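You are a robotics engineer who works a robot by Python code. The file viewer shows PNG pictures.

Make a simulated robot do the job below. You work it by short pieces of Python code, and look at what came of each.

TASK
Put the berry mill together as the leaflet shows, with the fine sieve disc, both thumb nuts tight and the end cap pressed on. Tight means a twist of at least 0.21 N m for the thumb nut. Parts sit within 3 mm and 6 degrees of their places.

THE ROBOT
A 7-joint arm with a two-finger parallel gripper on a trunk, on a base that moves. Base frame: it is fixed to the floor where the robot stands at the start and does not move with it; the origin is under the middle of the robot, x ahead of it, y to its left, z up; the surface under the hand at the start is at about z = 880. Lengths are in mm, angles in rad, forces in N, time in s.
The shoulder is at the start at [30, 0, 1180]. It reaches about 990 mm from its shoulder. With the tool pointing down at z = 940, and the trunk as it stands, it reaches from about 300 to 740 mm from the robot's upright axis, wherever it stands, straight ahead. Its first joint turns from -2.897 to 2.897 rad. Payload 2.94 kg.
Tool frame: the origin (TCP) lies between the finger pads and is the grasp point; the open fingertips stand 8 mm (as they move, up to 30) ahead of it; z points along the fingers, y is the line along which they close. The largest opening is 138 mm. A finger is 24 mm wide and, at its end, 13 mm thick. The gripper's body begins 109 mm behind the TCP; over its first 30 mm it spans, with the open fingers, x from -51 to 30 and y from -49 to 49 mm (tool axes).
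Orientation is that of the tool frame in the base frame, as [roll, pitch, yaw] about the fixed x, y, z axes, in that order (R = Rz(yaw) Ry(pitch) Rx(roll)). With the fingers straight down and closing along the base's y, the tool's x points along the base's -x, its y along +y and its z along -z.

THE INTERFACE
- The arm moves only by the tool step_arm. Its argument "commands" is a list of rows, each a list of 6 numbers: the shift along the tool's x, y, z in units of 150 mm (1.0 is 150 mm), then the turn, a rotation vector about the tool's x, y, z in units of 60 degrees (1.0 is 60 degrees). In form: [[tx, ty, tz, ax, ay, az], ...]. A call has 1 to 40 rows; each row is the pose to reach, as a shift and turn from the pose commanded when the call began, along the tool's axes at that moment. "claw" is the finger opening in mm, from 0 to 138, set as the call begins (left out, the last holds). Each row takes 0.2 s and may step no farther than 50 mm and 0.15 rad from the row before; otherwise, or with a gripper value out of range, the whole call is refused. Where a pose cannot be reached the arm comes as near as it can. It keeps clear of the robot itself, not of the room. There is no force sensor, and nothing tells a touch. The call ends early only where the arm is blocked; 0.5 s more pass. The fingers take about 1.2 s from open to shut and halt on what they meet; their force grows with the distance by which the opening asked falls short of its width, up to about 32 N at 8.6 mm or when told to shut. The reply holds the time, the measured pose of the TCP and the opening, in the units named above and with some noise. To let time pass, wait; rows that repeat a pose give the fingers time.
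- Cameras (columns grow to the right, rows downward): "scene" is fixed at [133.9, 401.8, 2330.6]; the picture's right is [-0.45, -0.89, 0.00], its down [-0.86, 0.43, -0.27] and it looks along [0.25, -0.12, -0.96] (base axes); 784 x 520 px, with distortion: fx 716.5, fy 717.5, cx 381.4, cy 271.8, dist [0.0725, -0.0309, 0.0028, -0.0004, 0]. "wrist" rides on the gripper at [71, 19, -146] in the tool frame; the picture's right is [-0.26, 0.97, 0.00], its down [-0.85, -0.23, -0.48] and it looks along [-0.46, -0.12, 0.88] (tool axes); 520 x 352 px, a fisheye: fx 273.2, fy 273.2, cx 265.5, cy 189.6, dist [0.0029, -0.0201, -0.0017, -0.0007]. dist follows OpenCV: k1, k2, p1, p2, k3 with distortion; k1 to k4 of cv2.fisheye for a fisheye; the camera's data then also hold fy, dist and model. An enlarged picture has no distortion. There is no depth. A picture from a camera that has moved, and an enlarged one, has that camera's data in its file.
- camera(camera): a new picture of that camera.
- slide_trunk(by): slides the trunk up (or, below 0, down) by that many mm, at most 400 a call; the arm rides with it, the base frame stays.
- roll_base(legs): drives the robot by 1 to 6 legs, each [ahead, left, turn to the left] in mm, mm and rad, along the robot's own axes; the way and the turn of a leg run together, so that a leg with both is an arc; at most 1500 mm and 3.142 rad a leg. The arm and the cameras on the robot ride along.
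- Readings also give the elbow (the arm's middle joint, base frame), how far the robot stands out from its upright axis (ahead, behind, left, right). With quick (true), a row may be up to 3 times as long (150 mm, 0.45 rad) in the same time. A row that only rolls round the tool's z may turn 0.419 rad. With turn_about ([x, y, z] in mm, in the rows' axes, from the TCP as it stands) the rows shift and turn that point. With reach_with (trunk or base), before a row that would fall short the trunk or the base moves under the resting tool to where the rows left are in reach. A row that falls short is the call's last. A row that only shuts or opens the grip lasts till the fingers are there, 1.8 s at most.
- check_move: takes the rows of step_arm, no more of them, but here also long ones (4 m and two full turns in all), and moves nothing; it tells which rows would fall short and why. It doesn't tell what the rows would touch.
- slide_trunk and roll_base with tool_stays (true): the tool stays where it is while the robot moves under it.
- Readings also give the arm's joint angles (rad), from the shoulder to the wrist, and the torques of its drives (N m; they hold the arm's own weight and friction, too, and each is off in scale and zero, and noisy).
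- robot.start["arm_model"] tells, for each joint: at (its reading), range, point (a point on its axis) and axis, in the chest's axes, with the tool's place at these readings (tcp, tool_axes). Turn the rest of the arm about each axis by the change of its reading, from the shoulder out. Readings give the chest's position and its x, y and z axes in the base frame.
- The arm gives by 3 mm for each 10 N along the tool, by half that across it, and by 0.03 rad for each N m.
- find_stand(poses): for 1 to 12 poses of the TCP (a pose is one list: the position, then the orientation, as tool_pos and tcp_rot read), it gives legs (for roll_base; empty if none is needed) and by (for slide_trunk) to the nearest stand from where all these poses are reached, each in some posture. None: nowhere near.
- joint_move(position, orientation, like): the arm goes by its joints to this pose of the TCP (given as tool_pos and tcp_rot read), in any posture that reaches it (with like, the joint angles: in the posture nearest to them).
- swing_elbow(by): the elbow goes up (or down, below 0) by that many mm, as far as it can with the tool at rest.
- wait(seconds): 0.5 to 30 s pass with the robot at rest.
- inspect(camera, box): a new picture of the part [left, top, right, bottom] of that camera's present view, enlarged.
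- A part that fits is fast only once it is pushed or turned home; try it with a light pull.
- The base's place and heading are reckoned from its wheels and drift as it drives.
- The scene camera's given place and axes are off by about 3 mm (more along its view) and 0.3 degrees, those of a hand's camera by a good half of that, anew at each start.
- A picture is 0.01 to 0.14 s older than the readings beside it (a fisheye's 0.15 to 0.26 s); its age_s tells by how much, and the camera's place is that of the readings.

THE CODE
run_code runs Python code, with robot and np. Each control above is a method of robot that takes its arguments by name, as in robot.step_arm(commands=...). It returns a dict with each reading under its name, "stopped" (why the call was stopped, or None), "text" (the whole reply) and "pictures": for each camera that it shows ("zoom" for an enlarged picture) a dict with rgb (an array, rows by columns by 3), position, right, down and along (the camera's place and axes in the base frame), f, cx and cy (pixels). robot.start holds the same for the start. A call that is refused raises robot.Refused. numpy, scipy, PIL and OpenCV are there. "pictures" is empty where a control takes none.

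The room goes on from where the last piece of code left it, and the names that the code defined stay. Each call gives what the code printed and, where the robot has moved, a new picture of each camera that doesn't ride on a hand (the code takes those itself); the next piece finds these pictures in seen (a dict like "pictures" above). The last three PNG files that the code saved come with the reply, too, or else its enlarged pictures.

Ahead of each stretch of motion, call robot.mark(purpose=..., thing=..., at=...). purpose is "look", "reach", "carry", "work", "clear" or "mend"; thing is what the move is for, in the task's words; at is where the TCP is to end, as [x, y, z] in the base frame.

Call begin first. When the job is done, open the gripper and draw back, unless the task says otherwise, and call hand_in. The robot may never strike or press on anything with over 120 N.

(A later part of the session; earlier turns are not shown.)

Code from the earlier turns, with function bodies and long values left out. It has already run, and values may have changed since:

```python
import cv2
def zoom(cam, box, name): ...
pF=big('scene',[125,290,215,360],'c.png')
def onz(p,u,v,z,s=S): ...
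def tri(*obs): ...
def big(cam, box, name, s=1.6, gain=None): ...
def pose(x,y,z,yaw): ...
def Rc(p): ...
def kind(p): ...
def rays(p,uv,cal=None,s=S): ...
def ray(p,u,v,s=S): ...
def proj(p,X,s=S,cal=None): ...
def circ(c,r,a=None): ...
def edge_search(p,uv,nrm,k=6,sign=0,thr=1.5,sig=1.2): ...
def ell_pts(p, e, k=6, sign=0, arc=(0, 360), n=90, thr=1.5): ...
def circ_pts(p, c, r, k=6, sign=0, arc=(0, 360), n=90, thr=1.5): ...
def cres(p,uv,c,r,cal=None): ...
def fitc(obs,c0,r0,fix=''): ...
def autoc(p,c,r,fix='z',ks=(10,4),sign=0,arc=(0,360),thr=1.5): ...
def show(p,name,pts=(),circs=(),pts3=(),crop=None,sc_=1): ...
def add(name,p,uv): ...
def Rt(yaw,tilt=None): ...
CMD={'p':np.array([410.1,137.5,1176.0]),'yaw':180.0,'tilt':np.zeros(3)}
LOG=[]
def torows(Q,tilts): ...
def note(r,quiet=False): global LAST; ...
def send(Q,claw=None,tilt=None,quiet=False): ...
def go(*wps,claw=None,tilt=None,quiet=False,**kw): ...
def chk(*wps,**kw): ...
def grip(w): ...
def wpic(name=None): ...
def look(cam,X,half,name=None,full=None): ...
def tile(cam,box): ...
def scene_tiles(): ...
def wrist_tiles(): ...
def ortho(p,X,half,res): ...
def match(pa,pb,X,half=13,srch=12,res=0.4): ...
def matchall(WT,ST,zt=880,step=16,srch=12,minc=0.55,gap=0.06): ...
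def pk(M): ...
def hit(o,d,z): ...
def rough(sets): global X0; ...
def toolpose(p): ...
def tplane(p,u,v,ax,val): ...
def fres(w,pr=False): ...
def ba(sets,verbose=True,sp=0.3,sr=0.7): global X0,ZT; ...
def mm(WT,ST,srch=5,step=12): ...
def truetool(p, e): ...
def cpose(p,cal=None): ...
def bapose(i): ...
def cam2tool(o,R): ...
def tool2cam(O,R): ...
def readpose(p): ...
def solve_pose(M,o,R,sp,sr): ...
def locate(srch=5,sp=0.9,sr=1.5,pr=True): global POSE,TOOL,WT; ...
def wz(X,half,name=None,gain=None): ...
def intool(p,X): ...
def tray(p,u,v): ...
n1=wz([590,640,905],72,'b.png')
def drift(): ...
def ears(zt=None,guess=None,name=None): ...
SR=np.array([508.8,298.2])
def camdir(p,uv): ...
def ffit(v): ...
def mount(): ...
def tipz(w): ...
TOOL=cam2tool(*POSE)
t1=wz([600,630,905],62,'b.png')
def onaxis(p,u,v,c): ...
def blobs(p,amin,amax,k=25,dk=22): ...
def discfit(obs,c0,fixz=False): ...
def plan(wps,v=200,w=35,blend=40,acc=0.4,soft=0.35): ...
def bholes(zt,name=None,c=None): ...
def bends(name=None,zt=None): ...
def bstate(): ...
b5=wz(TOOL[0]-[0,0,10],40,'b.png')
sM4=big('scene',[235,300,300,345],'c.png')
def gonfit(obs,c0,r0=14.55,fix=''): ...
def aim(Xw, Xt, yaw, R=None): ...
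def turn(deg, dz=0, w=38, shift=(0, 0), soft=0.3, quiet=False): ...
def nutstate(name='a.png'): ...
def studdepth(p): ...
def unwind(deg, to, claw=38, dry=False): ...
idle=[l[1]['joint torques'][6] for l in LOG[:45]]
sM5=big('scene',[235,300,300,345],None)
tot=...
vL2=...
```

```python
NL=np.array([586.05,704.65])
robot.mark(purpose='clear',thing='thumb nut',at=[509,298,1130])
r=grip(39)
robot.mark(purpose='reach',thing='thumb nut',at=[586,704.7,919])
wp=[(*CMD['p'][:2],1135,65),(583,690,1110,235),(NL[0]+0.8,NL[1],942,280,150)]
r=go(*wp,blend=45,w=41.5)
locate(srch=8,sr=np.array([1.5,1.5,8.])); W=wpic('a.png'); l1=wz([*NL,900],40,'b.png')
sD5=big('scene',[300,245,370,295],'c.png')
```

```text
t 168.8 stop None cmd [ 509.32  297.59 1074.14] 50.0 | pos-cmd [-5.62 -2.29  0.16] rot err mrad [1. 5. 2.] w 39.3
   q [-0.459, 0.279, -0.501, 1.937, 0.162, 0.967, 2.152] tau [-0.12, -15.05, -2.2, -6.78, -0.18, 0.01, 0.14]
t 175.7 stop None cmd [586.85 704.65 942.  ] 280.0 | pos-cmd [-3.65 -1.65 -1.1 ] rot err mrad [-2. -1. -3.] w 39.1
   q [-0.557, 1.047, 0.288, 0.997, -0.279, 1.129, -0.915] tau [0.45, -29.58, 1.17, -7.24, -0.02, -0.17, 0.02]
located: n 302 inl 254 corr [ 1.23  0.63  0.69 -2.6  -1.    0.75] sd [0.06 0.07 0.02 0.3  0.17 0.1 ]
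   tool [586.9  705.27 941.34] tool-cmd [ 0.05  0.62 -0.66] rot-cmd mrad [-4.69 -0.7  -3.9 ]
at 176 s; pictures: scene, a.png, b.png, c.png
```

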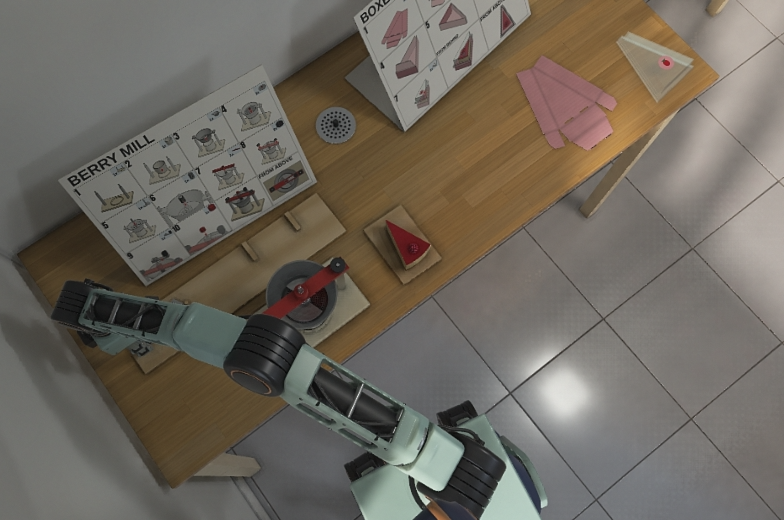

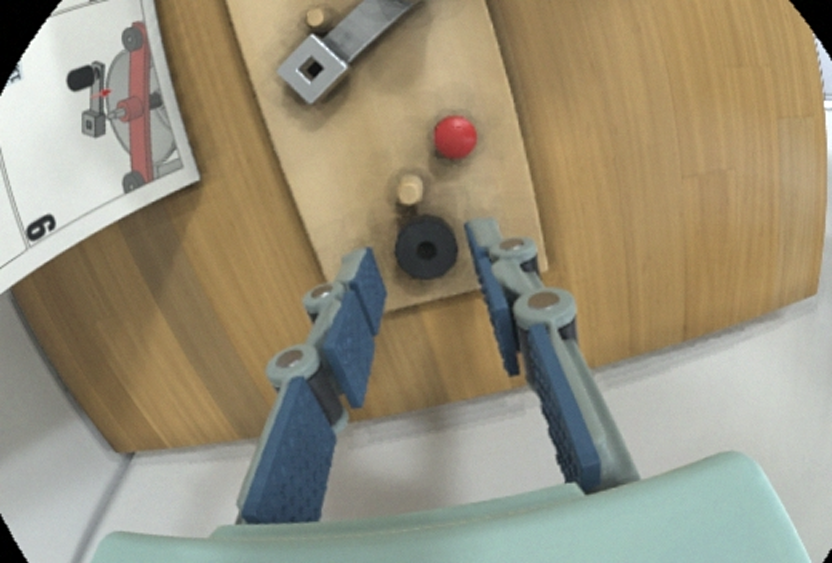

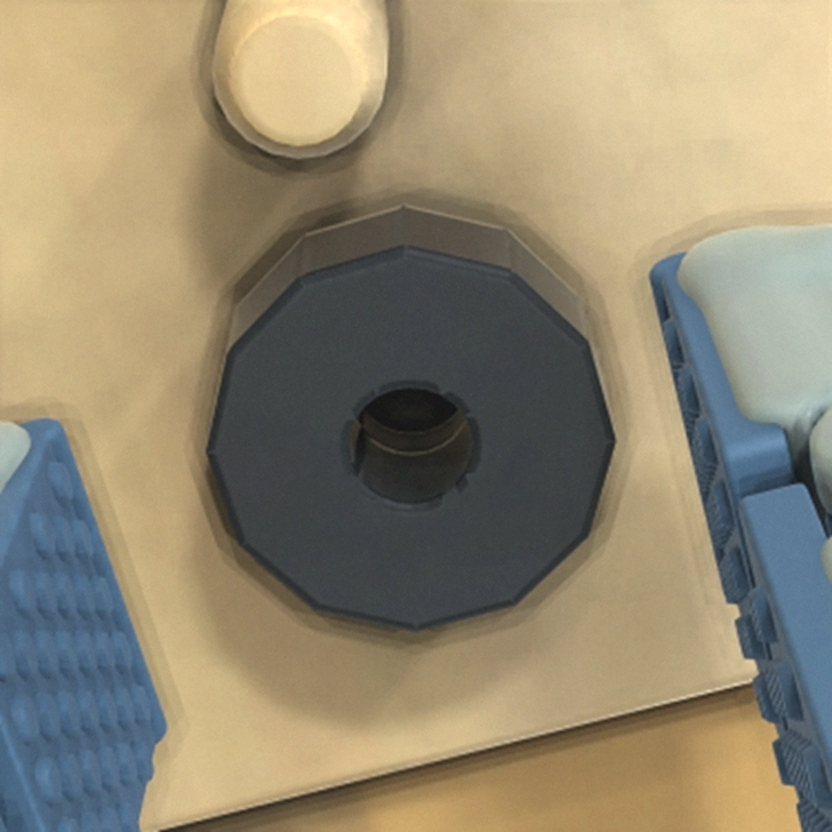

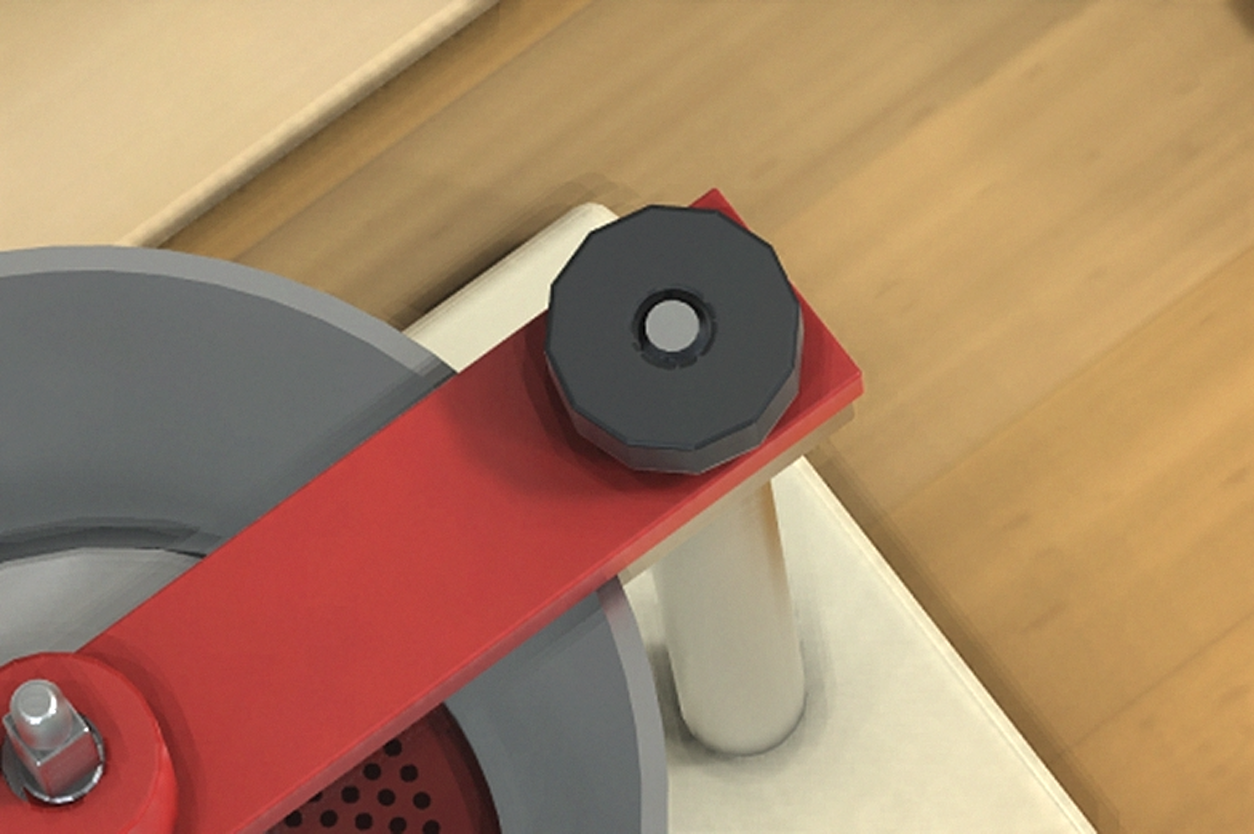

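```python
cr1=wz([618,612,900],40,'a.png'); cp1=wz([569,655,900],30,'b.png')
vG=[(405,245),(512,269),(589,342),(615,441),(590,536),(517,604),(417,630),(314,608),(238,543),(207,452),(228,354),(300,278)]
g=gonfit([(l1,vG),(t1,vL2)],[*NL,903.6]); print(g)
g=gonfit([(l1,vG)],[*NL,903.6],14.48,fix='zr'); print(g)
dp,dy,e=drift(); dp[2]=-0.6
T=np.r_[g[0][:2],919.7]-dp
robot.mark(purpose='reach',thing='thumb nut',at=[float(v) for v in T])
r=go((*T,270+g[0][4]-15-dy),v=40)
r=grip(18)
locate(); l2=wz([*NL,900],40,'c.png')
```

```text
(array([586.21, 705.17, 902.87,  14.48,  26.1 ]), np.float64(0.218))
(array([586.21, 704.87, 903.53,  14.48,  26.38]), np.float64(0.072))
t 177.3 stop None cmd [586.16 704.25 920.3 ] 281.6 | pos-cmd [-3.66 -1.75 -0.9 ] rot err mrad [-3. -0.  0.] w 39.1
   q [-0.555, 1.075, 0.29, 1.007, -0.29, 1.096, -0.939] tau [0.19, -30.72, 1.7, -6.84, -0.19, -0.12, 0.08]
t 178.1 stop None cmd [586.16 704.25 920.3 ] 281.6 | pos-cmd [-3.66 -1.75 -1.  ] rot err mrad [-3. -0.  0.] w 28.0
   q [-0.555, 1.075, 0.29, 1.007, -0.29, 1.094, -0.937] tau [0.2, -29.94, 1.39, -7.48, -0.13, 0.05, 0.02]
located: n 286 inl 264 corr [ 2.13 -1.14 -0.27  0.67 -0.21  0.17] sd [0.05 0.06 0.02 0.28 0.14 0.1 ]
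   tool [586.29 704.56 919.91] tool-cmd [ 0.13  0.31 -0.39] rot-cmd mrad [-2.66  1.1  -2.99]
at 178 s; pictures: scene, a.png, b.png, c.png
```

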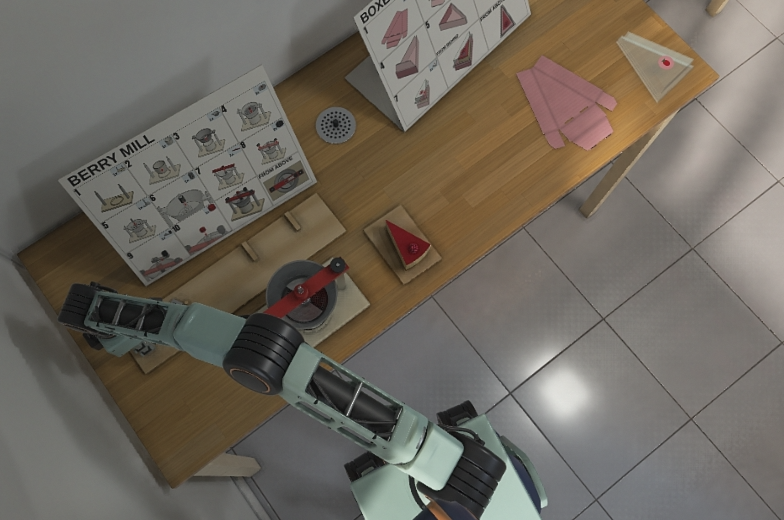

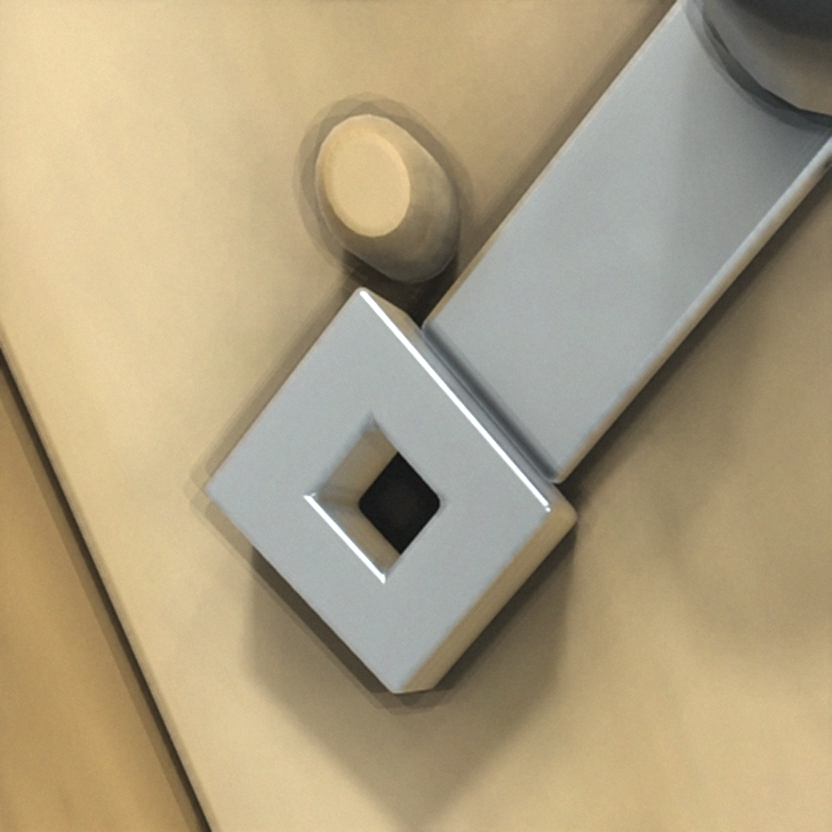

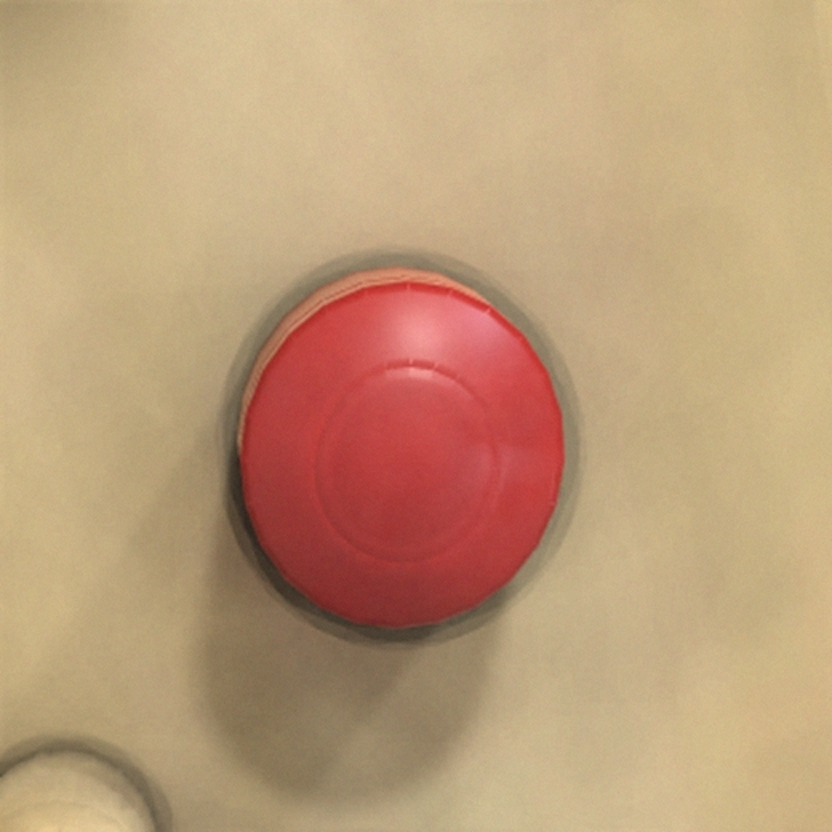

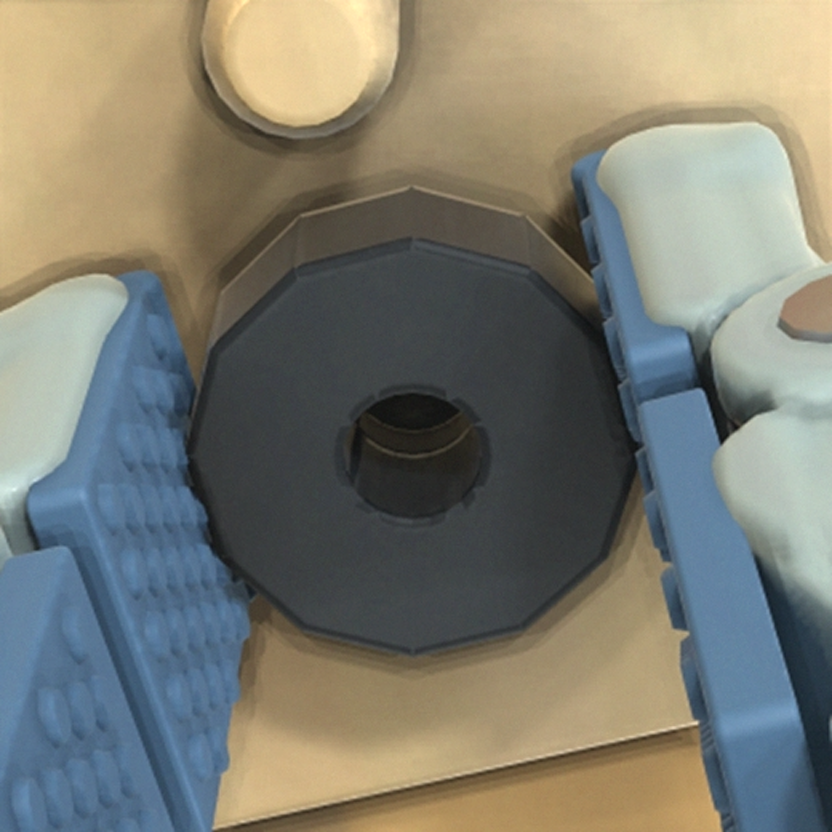

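```python
vH=[(413,238),(531,268),(612,347),(638,453),(606,558),(524,630),(414,656),(304,631),(222,559),(188,455),(212,348),(296,267)]
g=gonfit([(l2,vH)],[*NL,903.6],14.48,fix='zr'); print(g); NT=intool(l2,np.r_[g[0][:2],903.6]); NB=NT+[0,0,13.9]; print(NT)
SL=np.array([477.25,465.2])
Y0=371
T=aim([*SL,1063.0],NB,Y0)+[1.0,-0.2,0]; print(T)
chk((*CMD['p'][:2],1110,300),(T[0],T[1],1125,Y0),(*T,Y0))
```

```text
(array([586.1 , 704.96, 903.6 ,  14.48,  26.46]), np.float64(0.075))
[-0.46  0.13 16.31]
[ 478.68  465.21 1093.21]
every row is in reach
at 178 s; pictures: scene
```

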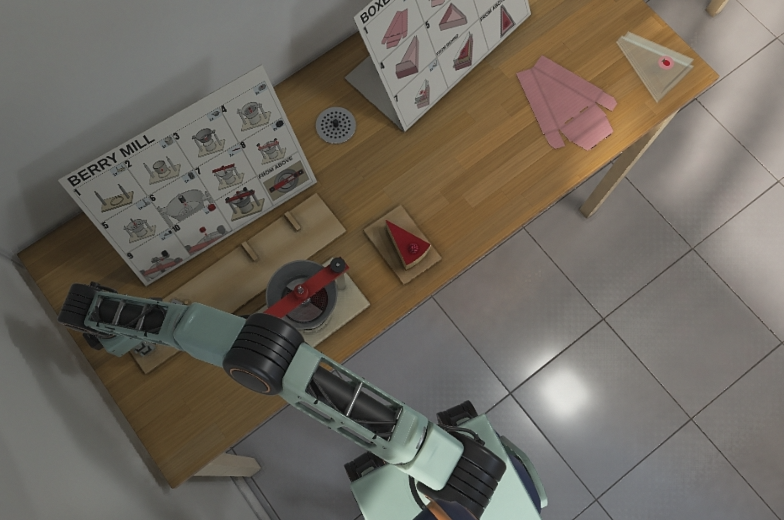

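```python
robot.mark(purpose='carry',thing='thumb nut',at=[float(v) for v in T])
r=go((*CMD['p'][:2],1030,290),(520,560,1130,335),(T[0],T[1],1130,Y0),(*T,Y0,60),blend=45,v=190,w=40)
locate(srch=8,sr=np.array([1.5,1.5,8.])); print('nut bottom',TOOL[0]+TOOL[1]@NB); l3=wz(TOOL[0]+TOOL[1]@NT,40,'a.png')
print(proj(l3,TOOL[0]+TOOL[1]@NT),proj(l2,np.r_[g[0][:2],903.6]))
```

```text
t 182.3 stop None cmd [ 478.68  465.21 1093.21] 371.0 | pos-cmd [-4.08 -1.01  0.29] rot err mrad [-2.  3. -1.] w 28.0
   q [0.161, 0.302, 0.689, 1.887, -0.223, 1.03, -2.709] tau [0.84, -15.34, 1.21, -7.02, -0.15, -0.2, 0.07]
located: n 527 inl 438 corr [ 0.64  0.18  0.64 -0.57 -0.56  0.94] sd [0.07 0.06 0.03 0.09 0.17 0.05]
   tool [ 477.31  465.92 1093.79] tool-cmd [-1.36  0.71  0.58] rot-cmd mrad [-1.96  2.46 -2.01]
nut bottom [ 476.9   465.68 1063.58]
[[413.43 423.44]] [[413.42 454.95]]
at 182 s; pictures: scene, a.png
```

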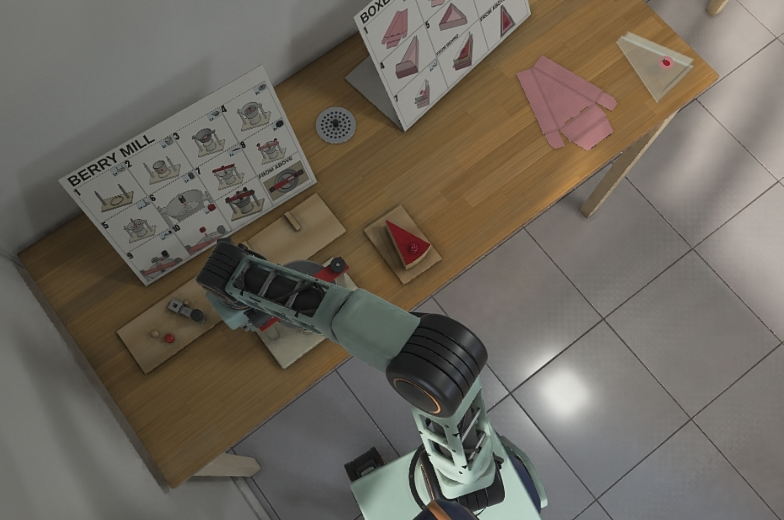

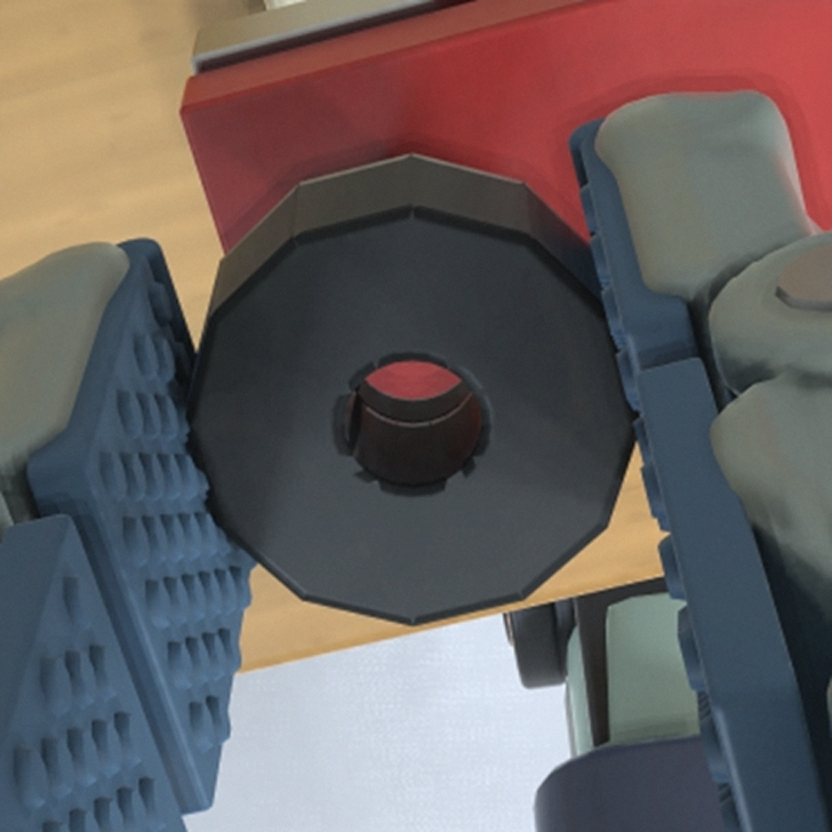

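```python
c=np.r_[CMD['p'][:2]+[0.45,-0.45],0]+Rt(Y0).apply(NT); Y1=381
xy=(c-Rt(Y1).apply(NT))[:2]
r=go((*xy,1089.5,Y1,12),(*xy,1081,Y1,14),(*xy,1076.2,Y1,8),blend=1)
locate(); print('nut bottom',TOOL[0]+TOOL[1]@NB); l4=wz(TOOL[0]+TOOL[1]@NT,40,'a.png')
```

```text
t 184.8 stop None cmd [ 479.08  464.83 1076.2 ] 381.0 | pos-cmd [-4.98 -0.53  3.5 ] rot err mrad [ 1.  2. -1.] w 28.0
   q [0.176, 0.332, 0.714, 1.904, -0.257, 0.997, -2.854] tau [1.01, -11.56, 1.02, -3.47, -0.41, 0.29, -0.03]
located: n 493 inl 429 corr [ 2.04  0.6  -0.27 -2.58  1.42 -0.68] sd [0.07 0.06 0.02 0.09 0.17 0.04]
   tool [ 477.67  465.65 1078.56] tool-cmd [-1.42  0.82  2.36] rot-cmd mrad [-1.19  3.43 -4.25]
nut bottom [ 477.27  465.36 1048.35]
at 185 s; pictures: scene, a.png
```

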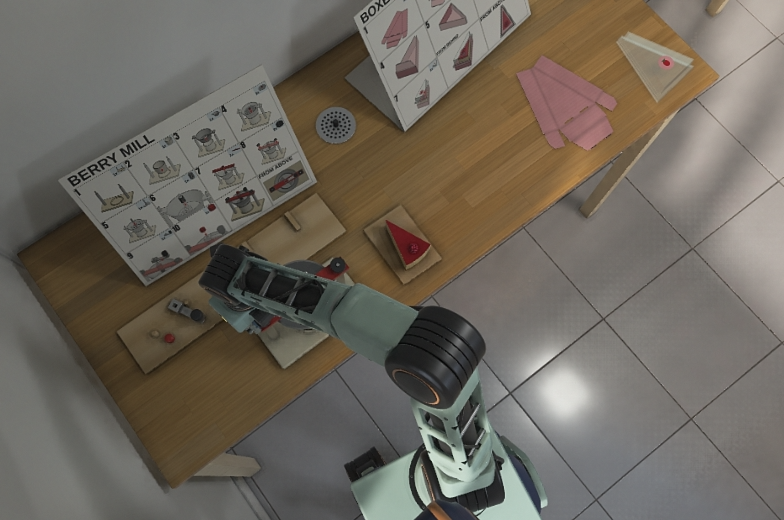

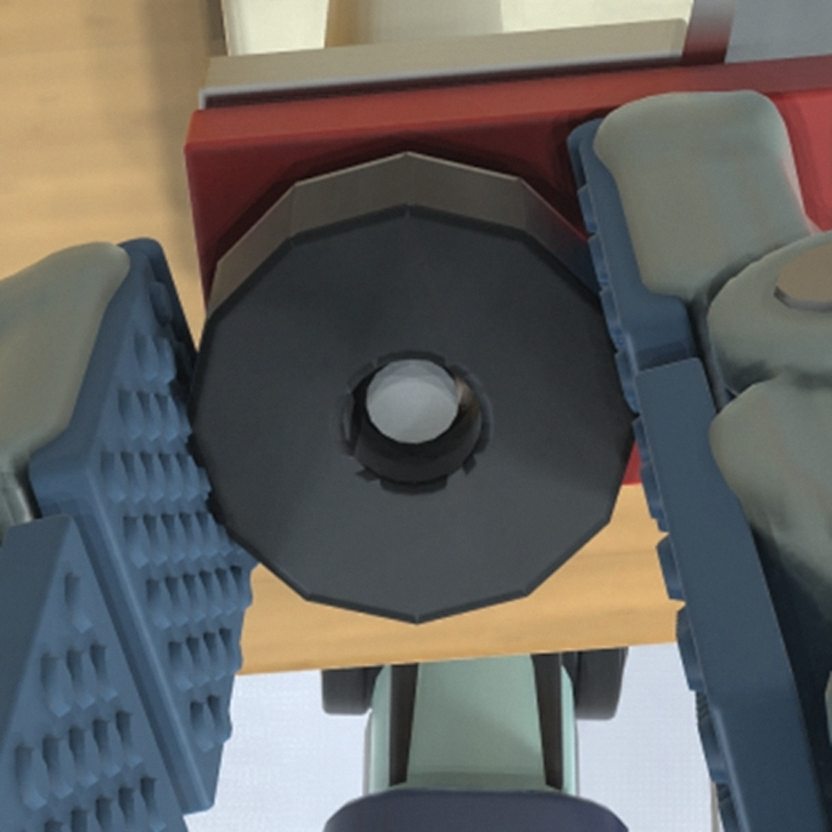

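```python
def roll(deg,w=70,soft=0.2):
    Q=plan([(*CMD['p'],CMD['yaw']-deg)],w=w,acc=0.4,soft=soft); Q[:,:3]=CMD['p']
    return send(Q)
robot.mark(purpose='work',thing='thumb nut',at=[477.3,465.2,1077])
r=roll(345,soft=0.4)
locate(srch=12,sr=np.array([1.5,1.5,12.])); print('nut bottom',TOOL[0]+TOOL[1]@NB); l5=wz(TOOL[0]+TOOL[1]@NT,40,'a.png')
```

```text
t 190.9 stop None cmd [ 479.08  464.83 1076.2 ] 36.0 | pos-cmd [-4.78 -1.53  1.4 ] rot err mrad [ 2.  3. -3.] w 26.8
   q [-0.63, 0.272, -0.241, 1.906, 0.08, 0.97, 2.869] tau [1.91, -15.64, -2.59, -5.83, -1.02, -0.21, 0.04]
located: n 509 inl 434 corr [ 1.2   1.78  0.53  4.42 -2.29 15.37] sd [0.08 0.05 0.02 0.08 0.19 0.04]
   tool [ 477.59  465.52 1076.96] tool-cmd [-1.49  0.68  0.76] rot-cmd mrad [ 3.88  0.94 12.  ]
nut bottom [ 477.36  465.29 1046.75]
at 191 s; pictures: scene, a.png
```

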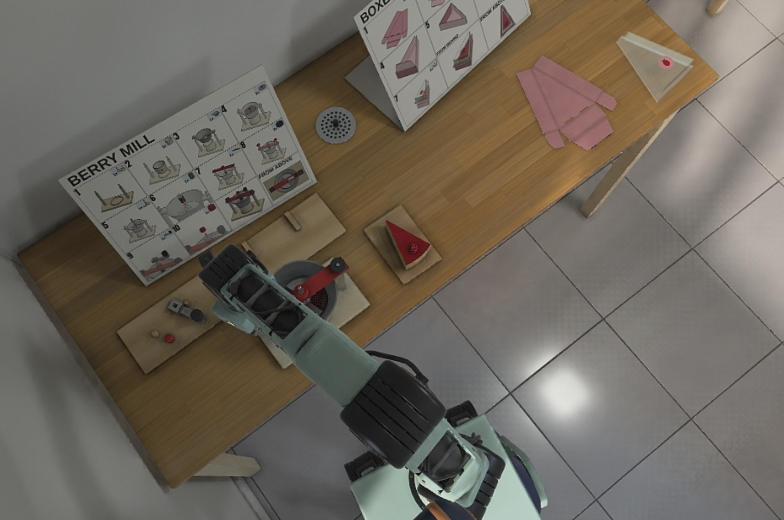

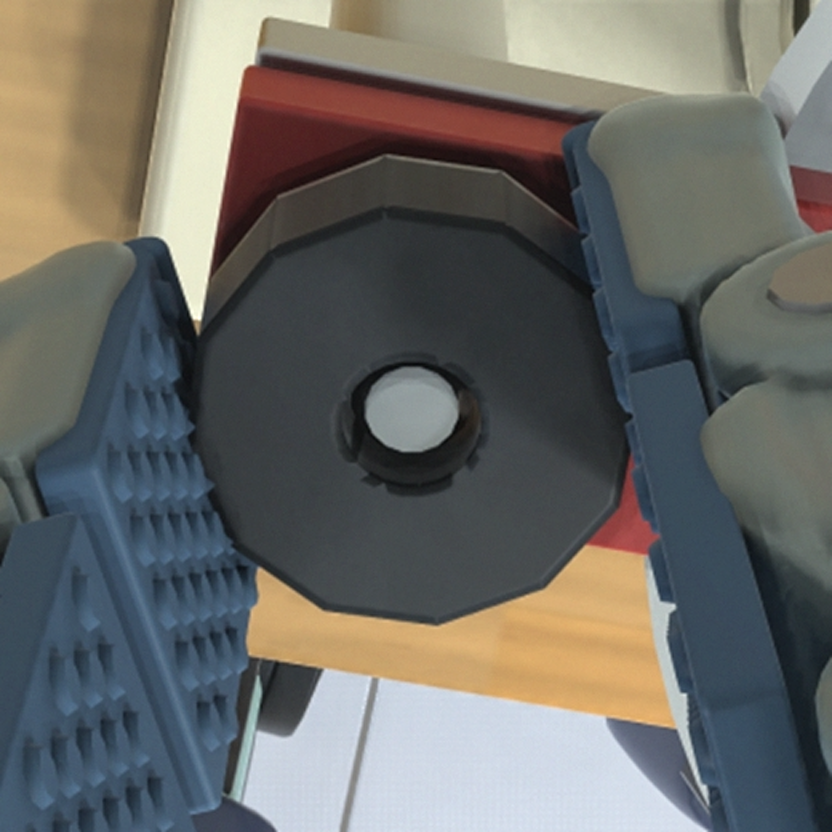

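```python
robot.mark(purpose='work',thing='thumb nut',at=[477.3,465.2,1075])
for z in (1075.5,1074.6):
    r=unwind(315,[478.8,464.55,z],claw=37)
    r=grip(21.5)
    r=roll(315)
    if r['stopped'] or r['joint torques'][6]>0.3 or r['width']>27.5: break
locate(srch=14,sr=np.array([1.5,1.5,20.])); l6=wz([*SL,1059],40,'a.png')
```

```text
t 195.1 stop None cmd [ 478.8   464.55 1075.5 ] 351.0 | pos-cmd [-5.6  -1.95 -0.9 ] rot err mrad [-2.  1.  7.] w 37.1
   q [0.096, 0.314, 0.613, 1.911, -0.216, 0.981, -2.374] tau [-0.11, -16.14, 1.34, -6.94, -0.2, -0.18, 0.14]
t 195.9 stop None cmd [ 478.8   464.55 1075.5 ] 351.0 | pos-cmd [-4.7  -2.05  0.5 ] rot err mrad [-2.  2. -3.] w 26.9
   q [0.094, 0.312, 0.611, 1.911, -0.215, 0.979, -2.365] tau [1.15, -16.21, 0.25, -6.46, -0.71, 0.52, 0.09]
t 201.4 stop None cmd [ 478.8   464.55 1075.5 ] 36.0 | pos-cmd [-4.7  -0.45 -0.2 ] rot err mrad [ 3.  5. -2.] w 26.9
   q [-0.632, 0.274, -0.244, 1.913, 0.084, 0.963, 2.868] tau [1.15, -17.99, -3.35, -8.19, -1.27, -0.05, 0.12]
t 205.5 stop None cmd [ 478.8   464.55 1074.6 ] 351.0 | pos-cmd [-4.5  -1.75 -0.6 ] rot err mrad [-2.  0.  2.] w 37.2
   q [0.096, 0.316, 0.613, 1.913, -0.222, 0.977, -2.365] tau [-0.19, -15.59, 1.24, -7.4, -0.22, -0.04, 0.13]
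t 206.3 stop None cmd [ 478.8   464.55 1074.6 ] 351.0 | pos-cmd [-3.2  -0.85  0.6 ] rot err mrad [ 0. -0.  0.] w 26.5
   q [0.096, 0.316, 0.613, 1.913, -0.22, 0.977, -2.365] tau [1.19, -16.12, 0.49, -7.15, -0.43, 0.43, 0.1]
t 211.8 stop None cmd [ 478.8   464.55 1074.6 ] 36.0 | pos-cmd [-3.2  -0.55 -2.7 ] rot err mrad [2. 2. 1.] w 26.5
   q [-0.634, 0.276, -0.244, 1.913, 0.084, 0.96, 2.866] tau [1.19, -19.16, -3.19, -9.0, -1.37, 0.77, 0.1]
located: n 505 inl 431 corr [ 1.35  2.22 -0.55  0.43 -2.13 18.62] sd [0.08 0.05 0.02 0.09 0.19 0.04]
   tool [ 478.22  465.75 1073.09] tool-cmd [-0.58  1.2  -1.51] rot-cmd mrad [ 2.35  1.89 16.2 ]
at 212 s; pictures: scene, a.png
```

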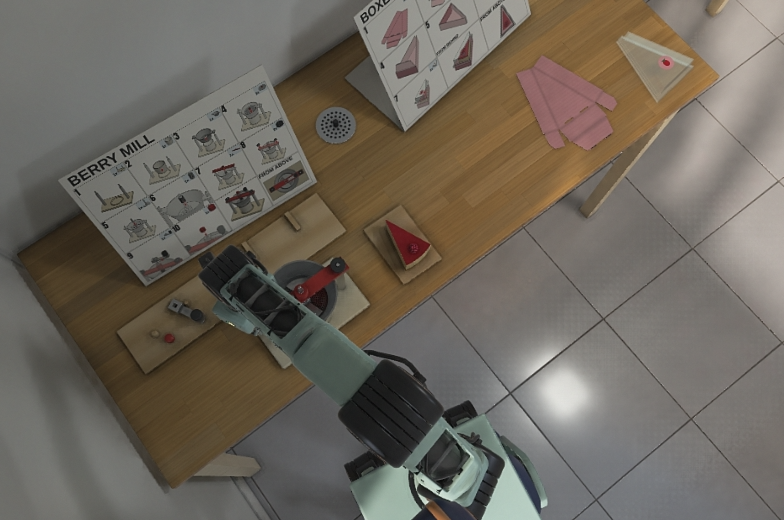

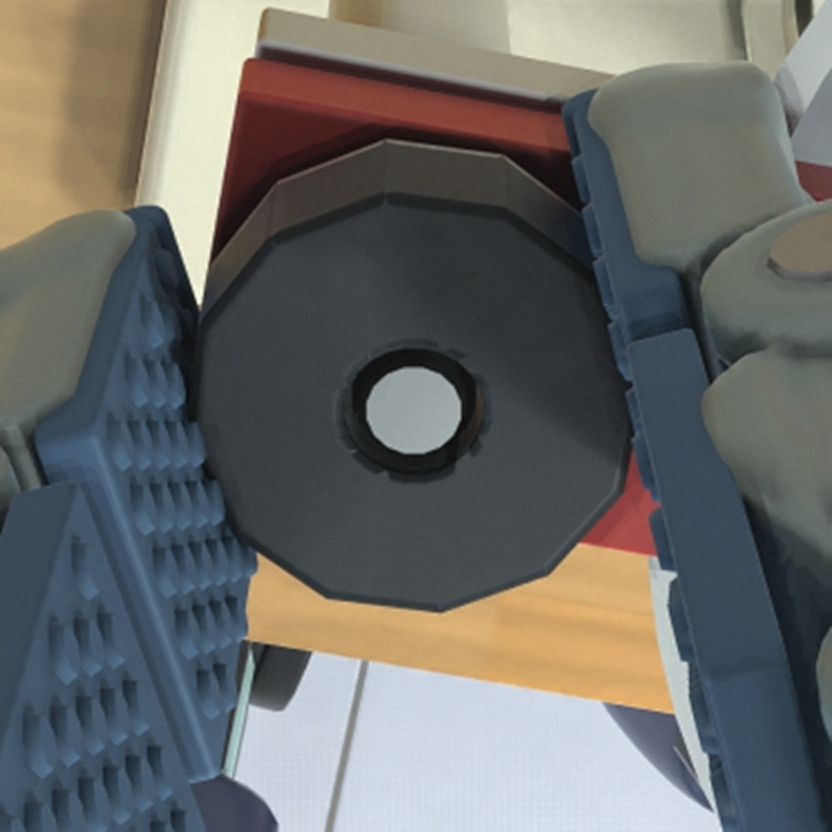

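```python
robot.mark(purpose='work',thing='thumb nut',at=[477.3,465.2,1074])
r=unwind(270,[478.5,464.9,1074.3],claw=37)
r=grip(21.5)
tot=975; hi=0
for st in (110,35,20,15,15,15,15,15):
    r=roll(st,w=60 if st>50 else 35,soft=0.15); tot+=st
    t7=r['joint torques'][6]; hi=hi+1 if t7>=0.36 else 0
    if hi>=2 or t7>0.5 or r['stopped'] or r['width']>27.4: break
print(tot)
locate(srch=10,sr=np.array([1.5,1.5,15.])); l7=wz([*SL,1059],40,'a.png')
```

```text
t 216.0 stop None cmd [ 478.5  464.9 1074.3] 306.0 | pos-cmd [-4.  -0.7  0.1] rot err mrad [ 0. -2.  1.] w 37.2
   q [-0.019, 0.291, 0.473, 1.916, -0.162, 0.965, -1.63] tau [0.83, -15.85, 0.59, -7.63, -0.31, 0.11, 0.04]
t 216.8 stop None cmd [ 478.5  464.9 1074.3] 306.0 | pos-cmd [-4.2 -1.   0.1] rot err mrad [-1. -1.  1.] w 27.2
   q [-0.019, 0.291, 0.473, 1.916, -0.162, 0.965, -1.632] tau [-0.24, -16.86, 0.6, -7.54, -0.23, -0.55, 0.23]
t 219.5 stop None cmd [ 478.5  464.9 1074.3] 196.0 | pos-cmd [-4.4 -0.8 -0.1] rot err mrad [-4.  4. -2.] w 26.7
   q [-0.279, 0.272, 0.168, 1.911, -0.056, 0.965, 0.199] tau [0.83, -16.95, -2.13, -8.65, -0.79, -0.63, 0.31]
t 221.2 stop None cmd [ 478.5  464.9 1074.3] 161.0 | pos-cmd [-4.3 -0.6 -0.2] rot err mrad [-6.  3.  6.] w 26.7
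   q [-0.36, 0.269, 0.077, 1.913, -0.03, 0.962, 0.778] tau [1.14, -17.13, -2.2, -8.74, -0.72, -0.69, 0.41]
t 222.6 stop None cmd [ 478.5  464.9 1074.3] 141.0 | pos-cmd [-4.1 -0.7 -0.3] rot err mrad [-1.  6.  7.] w 26.7
   q [-0.401, 0.271, 0.026, 1.909, -0.009, 0.963, 1.107] tau [0.55, -17.34, -1.96, -8.82, -0.45, -0.68, 0.52]
1140
located: n 363 inl 286 corr [-1.48  0.2  -0.77  0.08  0.23 16.34] sd [0.07 0.06 0.05 0.1  0.2  0.07]
   tool [ 478.23  464.75 1074.04] tool-cmd [-0.27 -0.15 -0.26] rot-cmd mrad [-1.12  5.14 23.04]
at 223 s; pictures: scene, a.png
```

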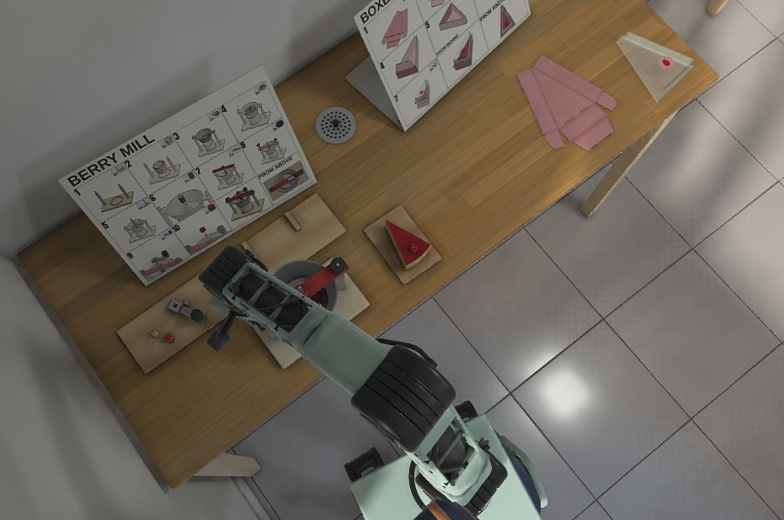

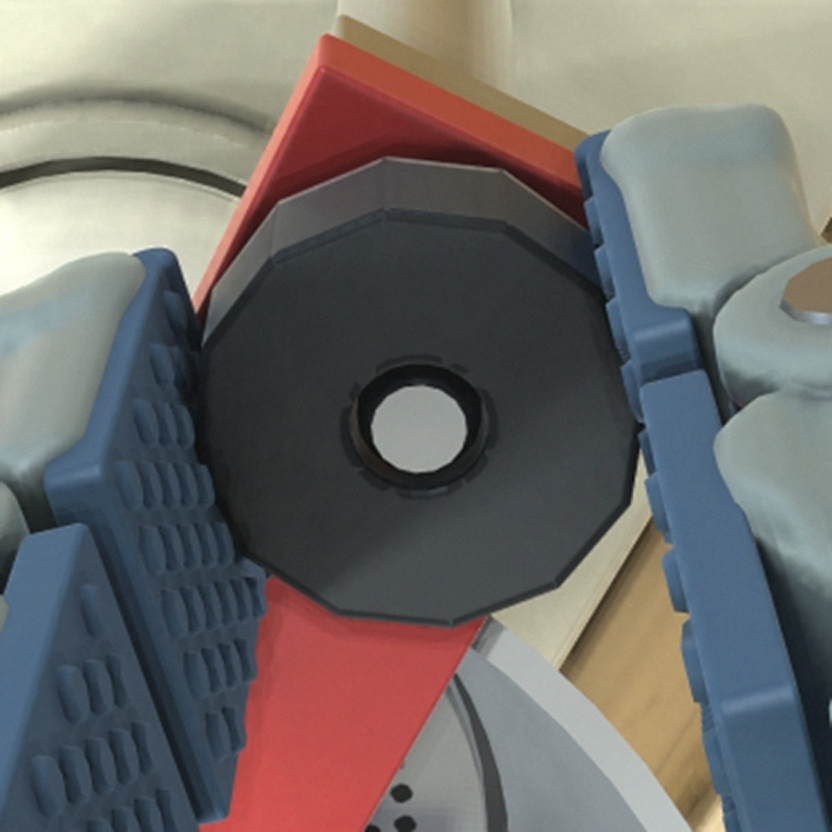

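```python
def sq(P):
    P=np.array(P); c=P.mean(0); e=np.roll(P,-1,0)-P
    return c,np.linalg.norm(e,axis=1),np.degrees(np.arctan2(e[:,1],e[:,0]))%90
HZ=903.7
print('hub',sq([onz(cr1,*q,HZ) for q in((362,286),(552,512),(397,696),(204,489))]))
print('hole',sq([onz(cr1,*q,HZ) for q in((372,413),(442,501),(385,584),(303,496))]))
print('hole bottom corner',onz(cr1,357,503,889.7),'top corner',onz(cr1,303,496,HZ))
print('arm',onz(cr1,424,325,893.5),onz(cr1,684,0,893.5))
x_,uv,e=autoc(cr1,[621.3,596.8,902.5],3.6,fix='z',ks=(10,4)); print('peg top',x_, 'peg foot',onz(cr1,420,284,889.7))
P=[onz(b5,*q,1078.3) for q in((351,455),(469,428),(498,528))]; print('square',(P[0]+P[2])/2,[np.linalg.norm(P[i+1]-P[i]) for i in(0,1)],[np.degrees(np.arctan2(*(P[i+1]-P[i])[1::-1]))%90 for i in (0,1)])
sq1=wz([493.3,380.6,1075],30,'a.png'); print(proj(sq1,[[493.3,380.4,1086.6]]))
```

```text
hub (array([625.43, 619.27, 903.7 ]), array([21.62, 21.26, 21.85, 21.51]), array([36.19, 37.41, 36.84, 36.78]))
hole (array([625.73, 619.15, 903.7 ]), array([8.3 , 8.64, 9.17, 9.21]), array([33.53, 41.7 , 37.58, 35.92]))
hole bottom corner [631.13 618.17 889.7 ] top corner [632.01 618.31 903.7 ]
arm [620.93 605.75 893.5 ] [594.5  586.02 893.5 ]
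peg top [621.65 596.76 902.5    3.83] peg foot [621.44 602.19 889.7 ]
square [ 492.97  380.8  1078.3 ] [np.float64(6.946950124437996), np.float64(6.635735493988245)] [np.float64(9.819733810062672), np.float64(10.71045415863449)]
[[397.98 541.51]]
at 223 s; pictures: a.png
```

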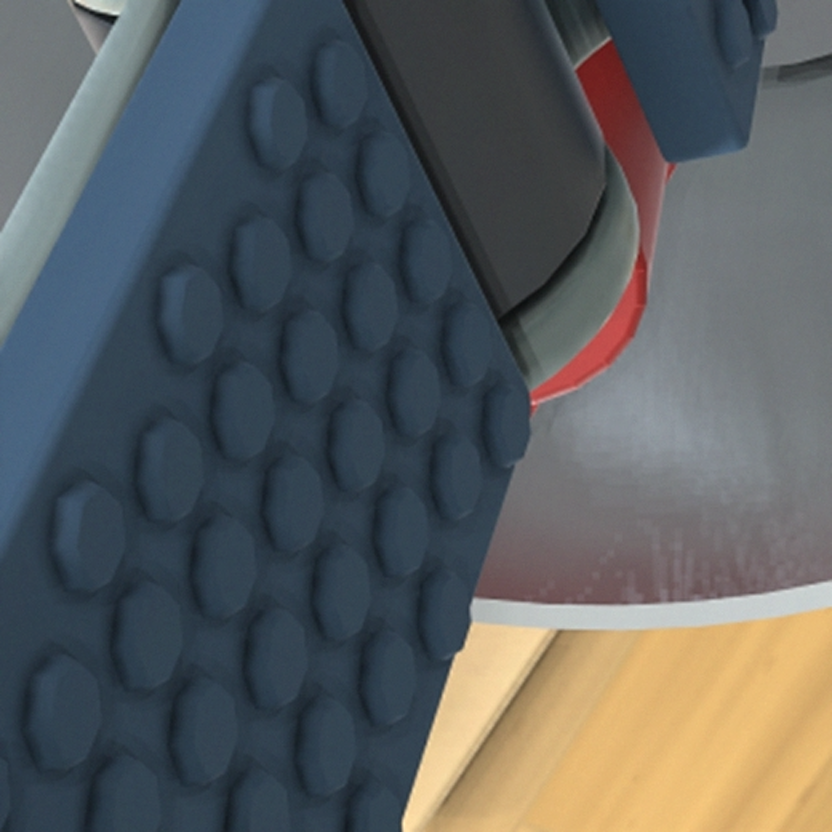

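```python
CK=np.array([625.5,619.2]); yk=216.8; ek=np.array([np.cos(np.radians(yk)),np.sin(np.radians(yk))]); G=CK-4*ek
robot.mark(purpose='clear',thing='thumb nut',at=[478,465,1125])
r=grip(35)
robot.mark(purpose='reach',thing='crank',at=[float(G[0]),float(G[1]),919])
r=go((*CMD['p'][:2],1135,147),(620,612,1090,205),(*G,945,yk,150),blend=40,w=40)
locate(srch=8,sr=np.array([1.5,1.5,8.])); W=wpic('a.png'); cr2=wz([620,614,900],45,'b.png')
sD6=big('scene',[280,272,325,305],'c.png')
```

```text
t 223.2 stop None cmd [ 478.5  464.9 1074.3] 141.0 | pos-cmd [-4.3 -2.5  1.2] rot err mrad [-0.  1.  1.] w 35.2
   q [-0.401, 0.269, 0.024, 1.911, -0.007, 0.962, 1.114] tau [-0.24, -17.25, -0.54, -6.98, -0.26, -0.09, 0.06]
t 227.0 stop None cmd [628.7 621.6 945. ] 216.8 | pos-cmd [-4.2 -2.5  0.1] rot err mrad [-7.  2. -3.] w 35.2
   q [-0.433, 0.988, 0.232, 1.091, -0.225, 1.086, 0.033] tau [0.52, -29.3, 0.95, -7.72, -0.12, -0.12, 0.07]
located: n 106 inl 87 corr [ 0.81 -0.04 -0.5   0.39  0.14  0.58] sd [0.2  0.2  0.15 0.84 0.51 0.48]
   tool [629.19 621.62 945.01] tool-cmd [0.48 0.03 0.01] rot-cmd mrad [-5.72  1.07 -5.36]
at 227 s; pictures: scene, a.png, b.png, c.png
```

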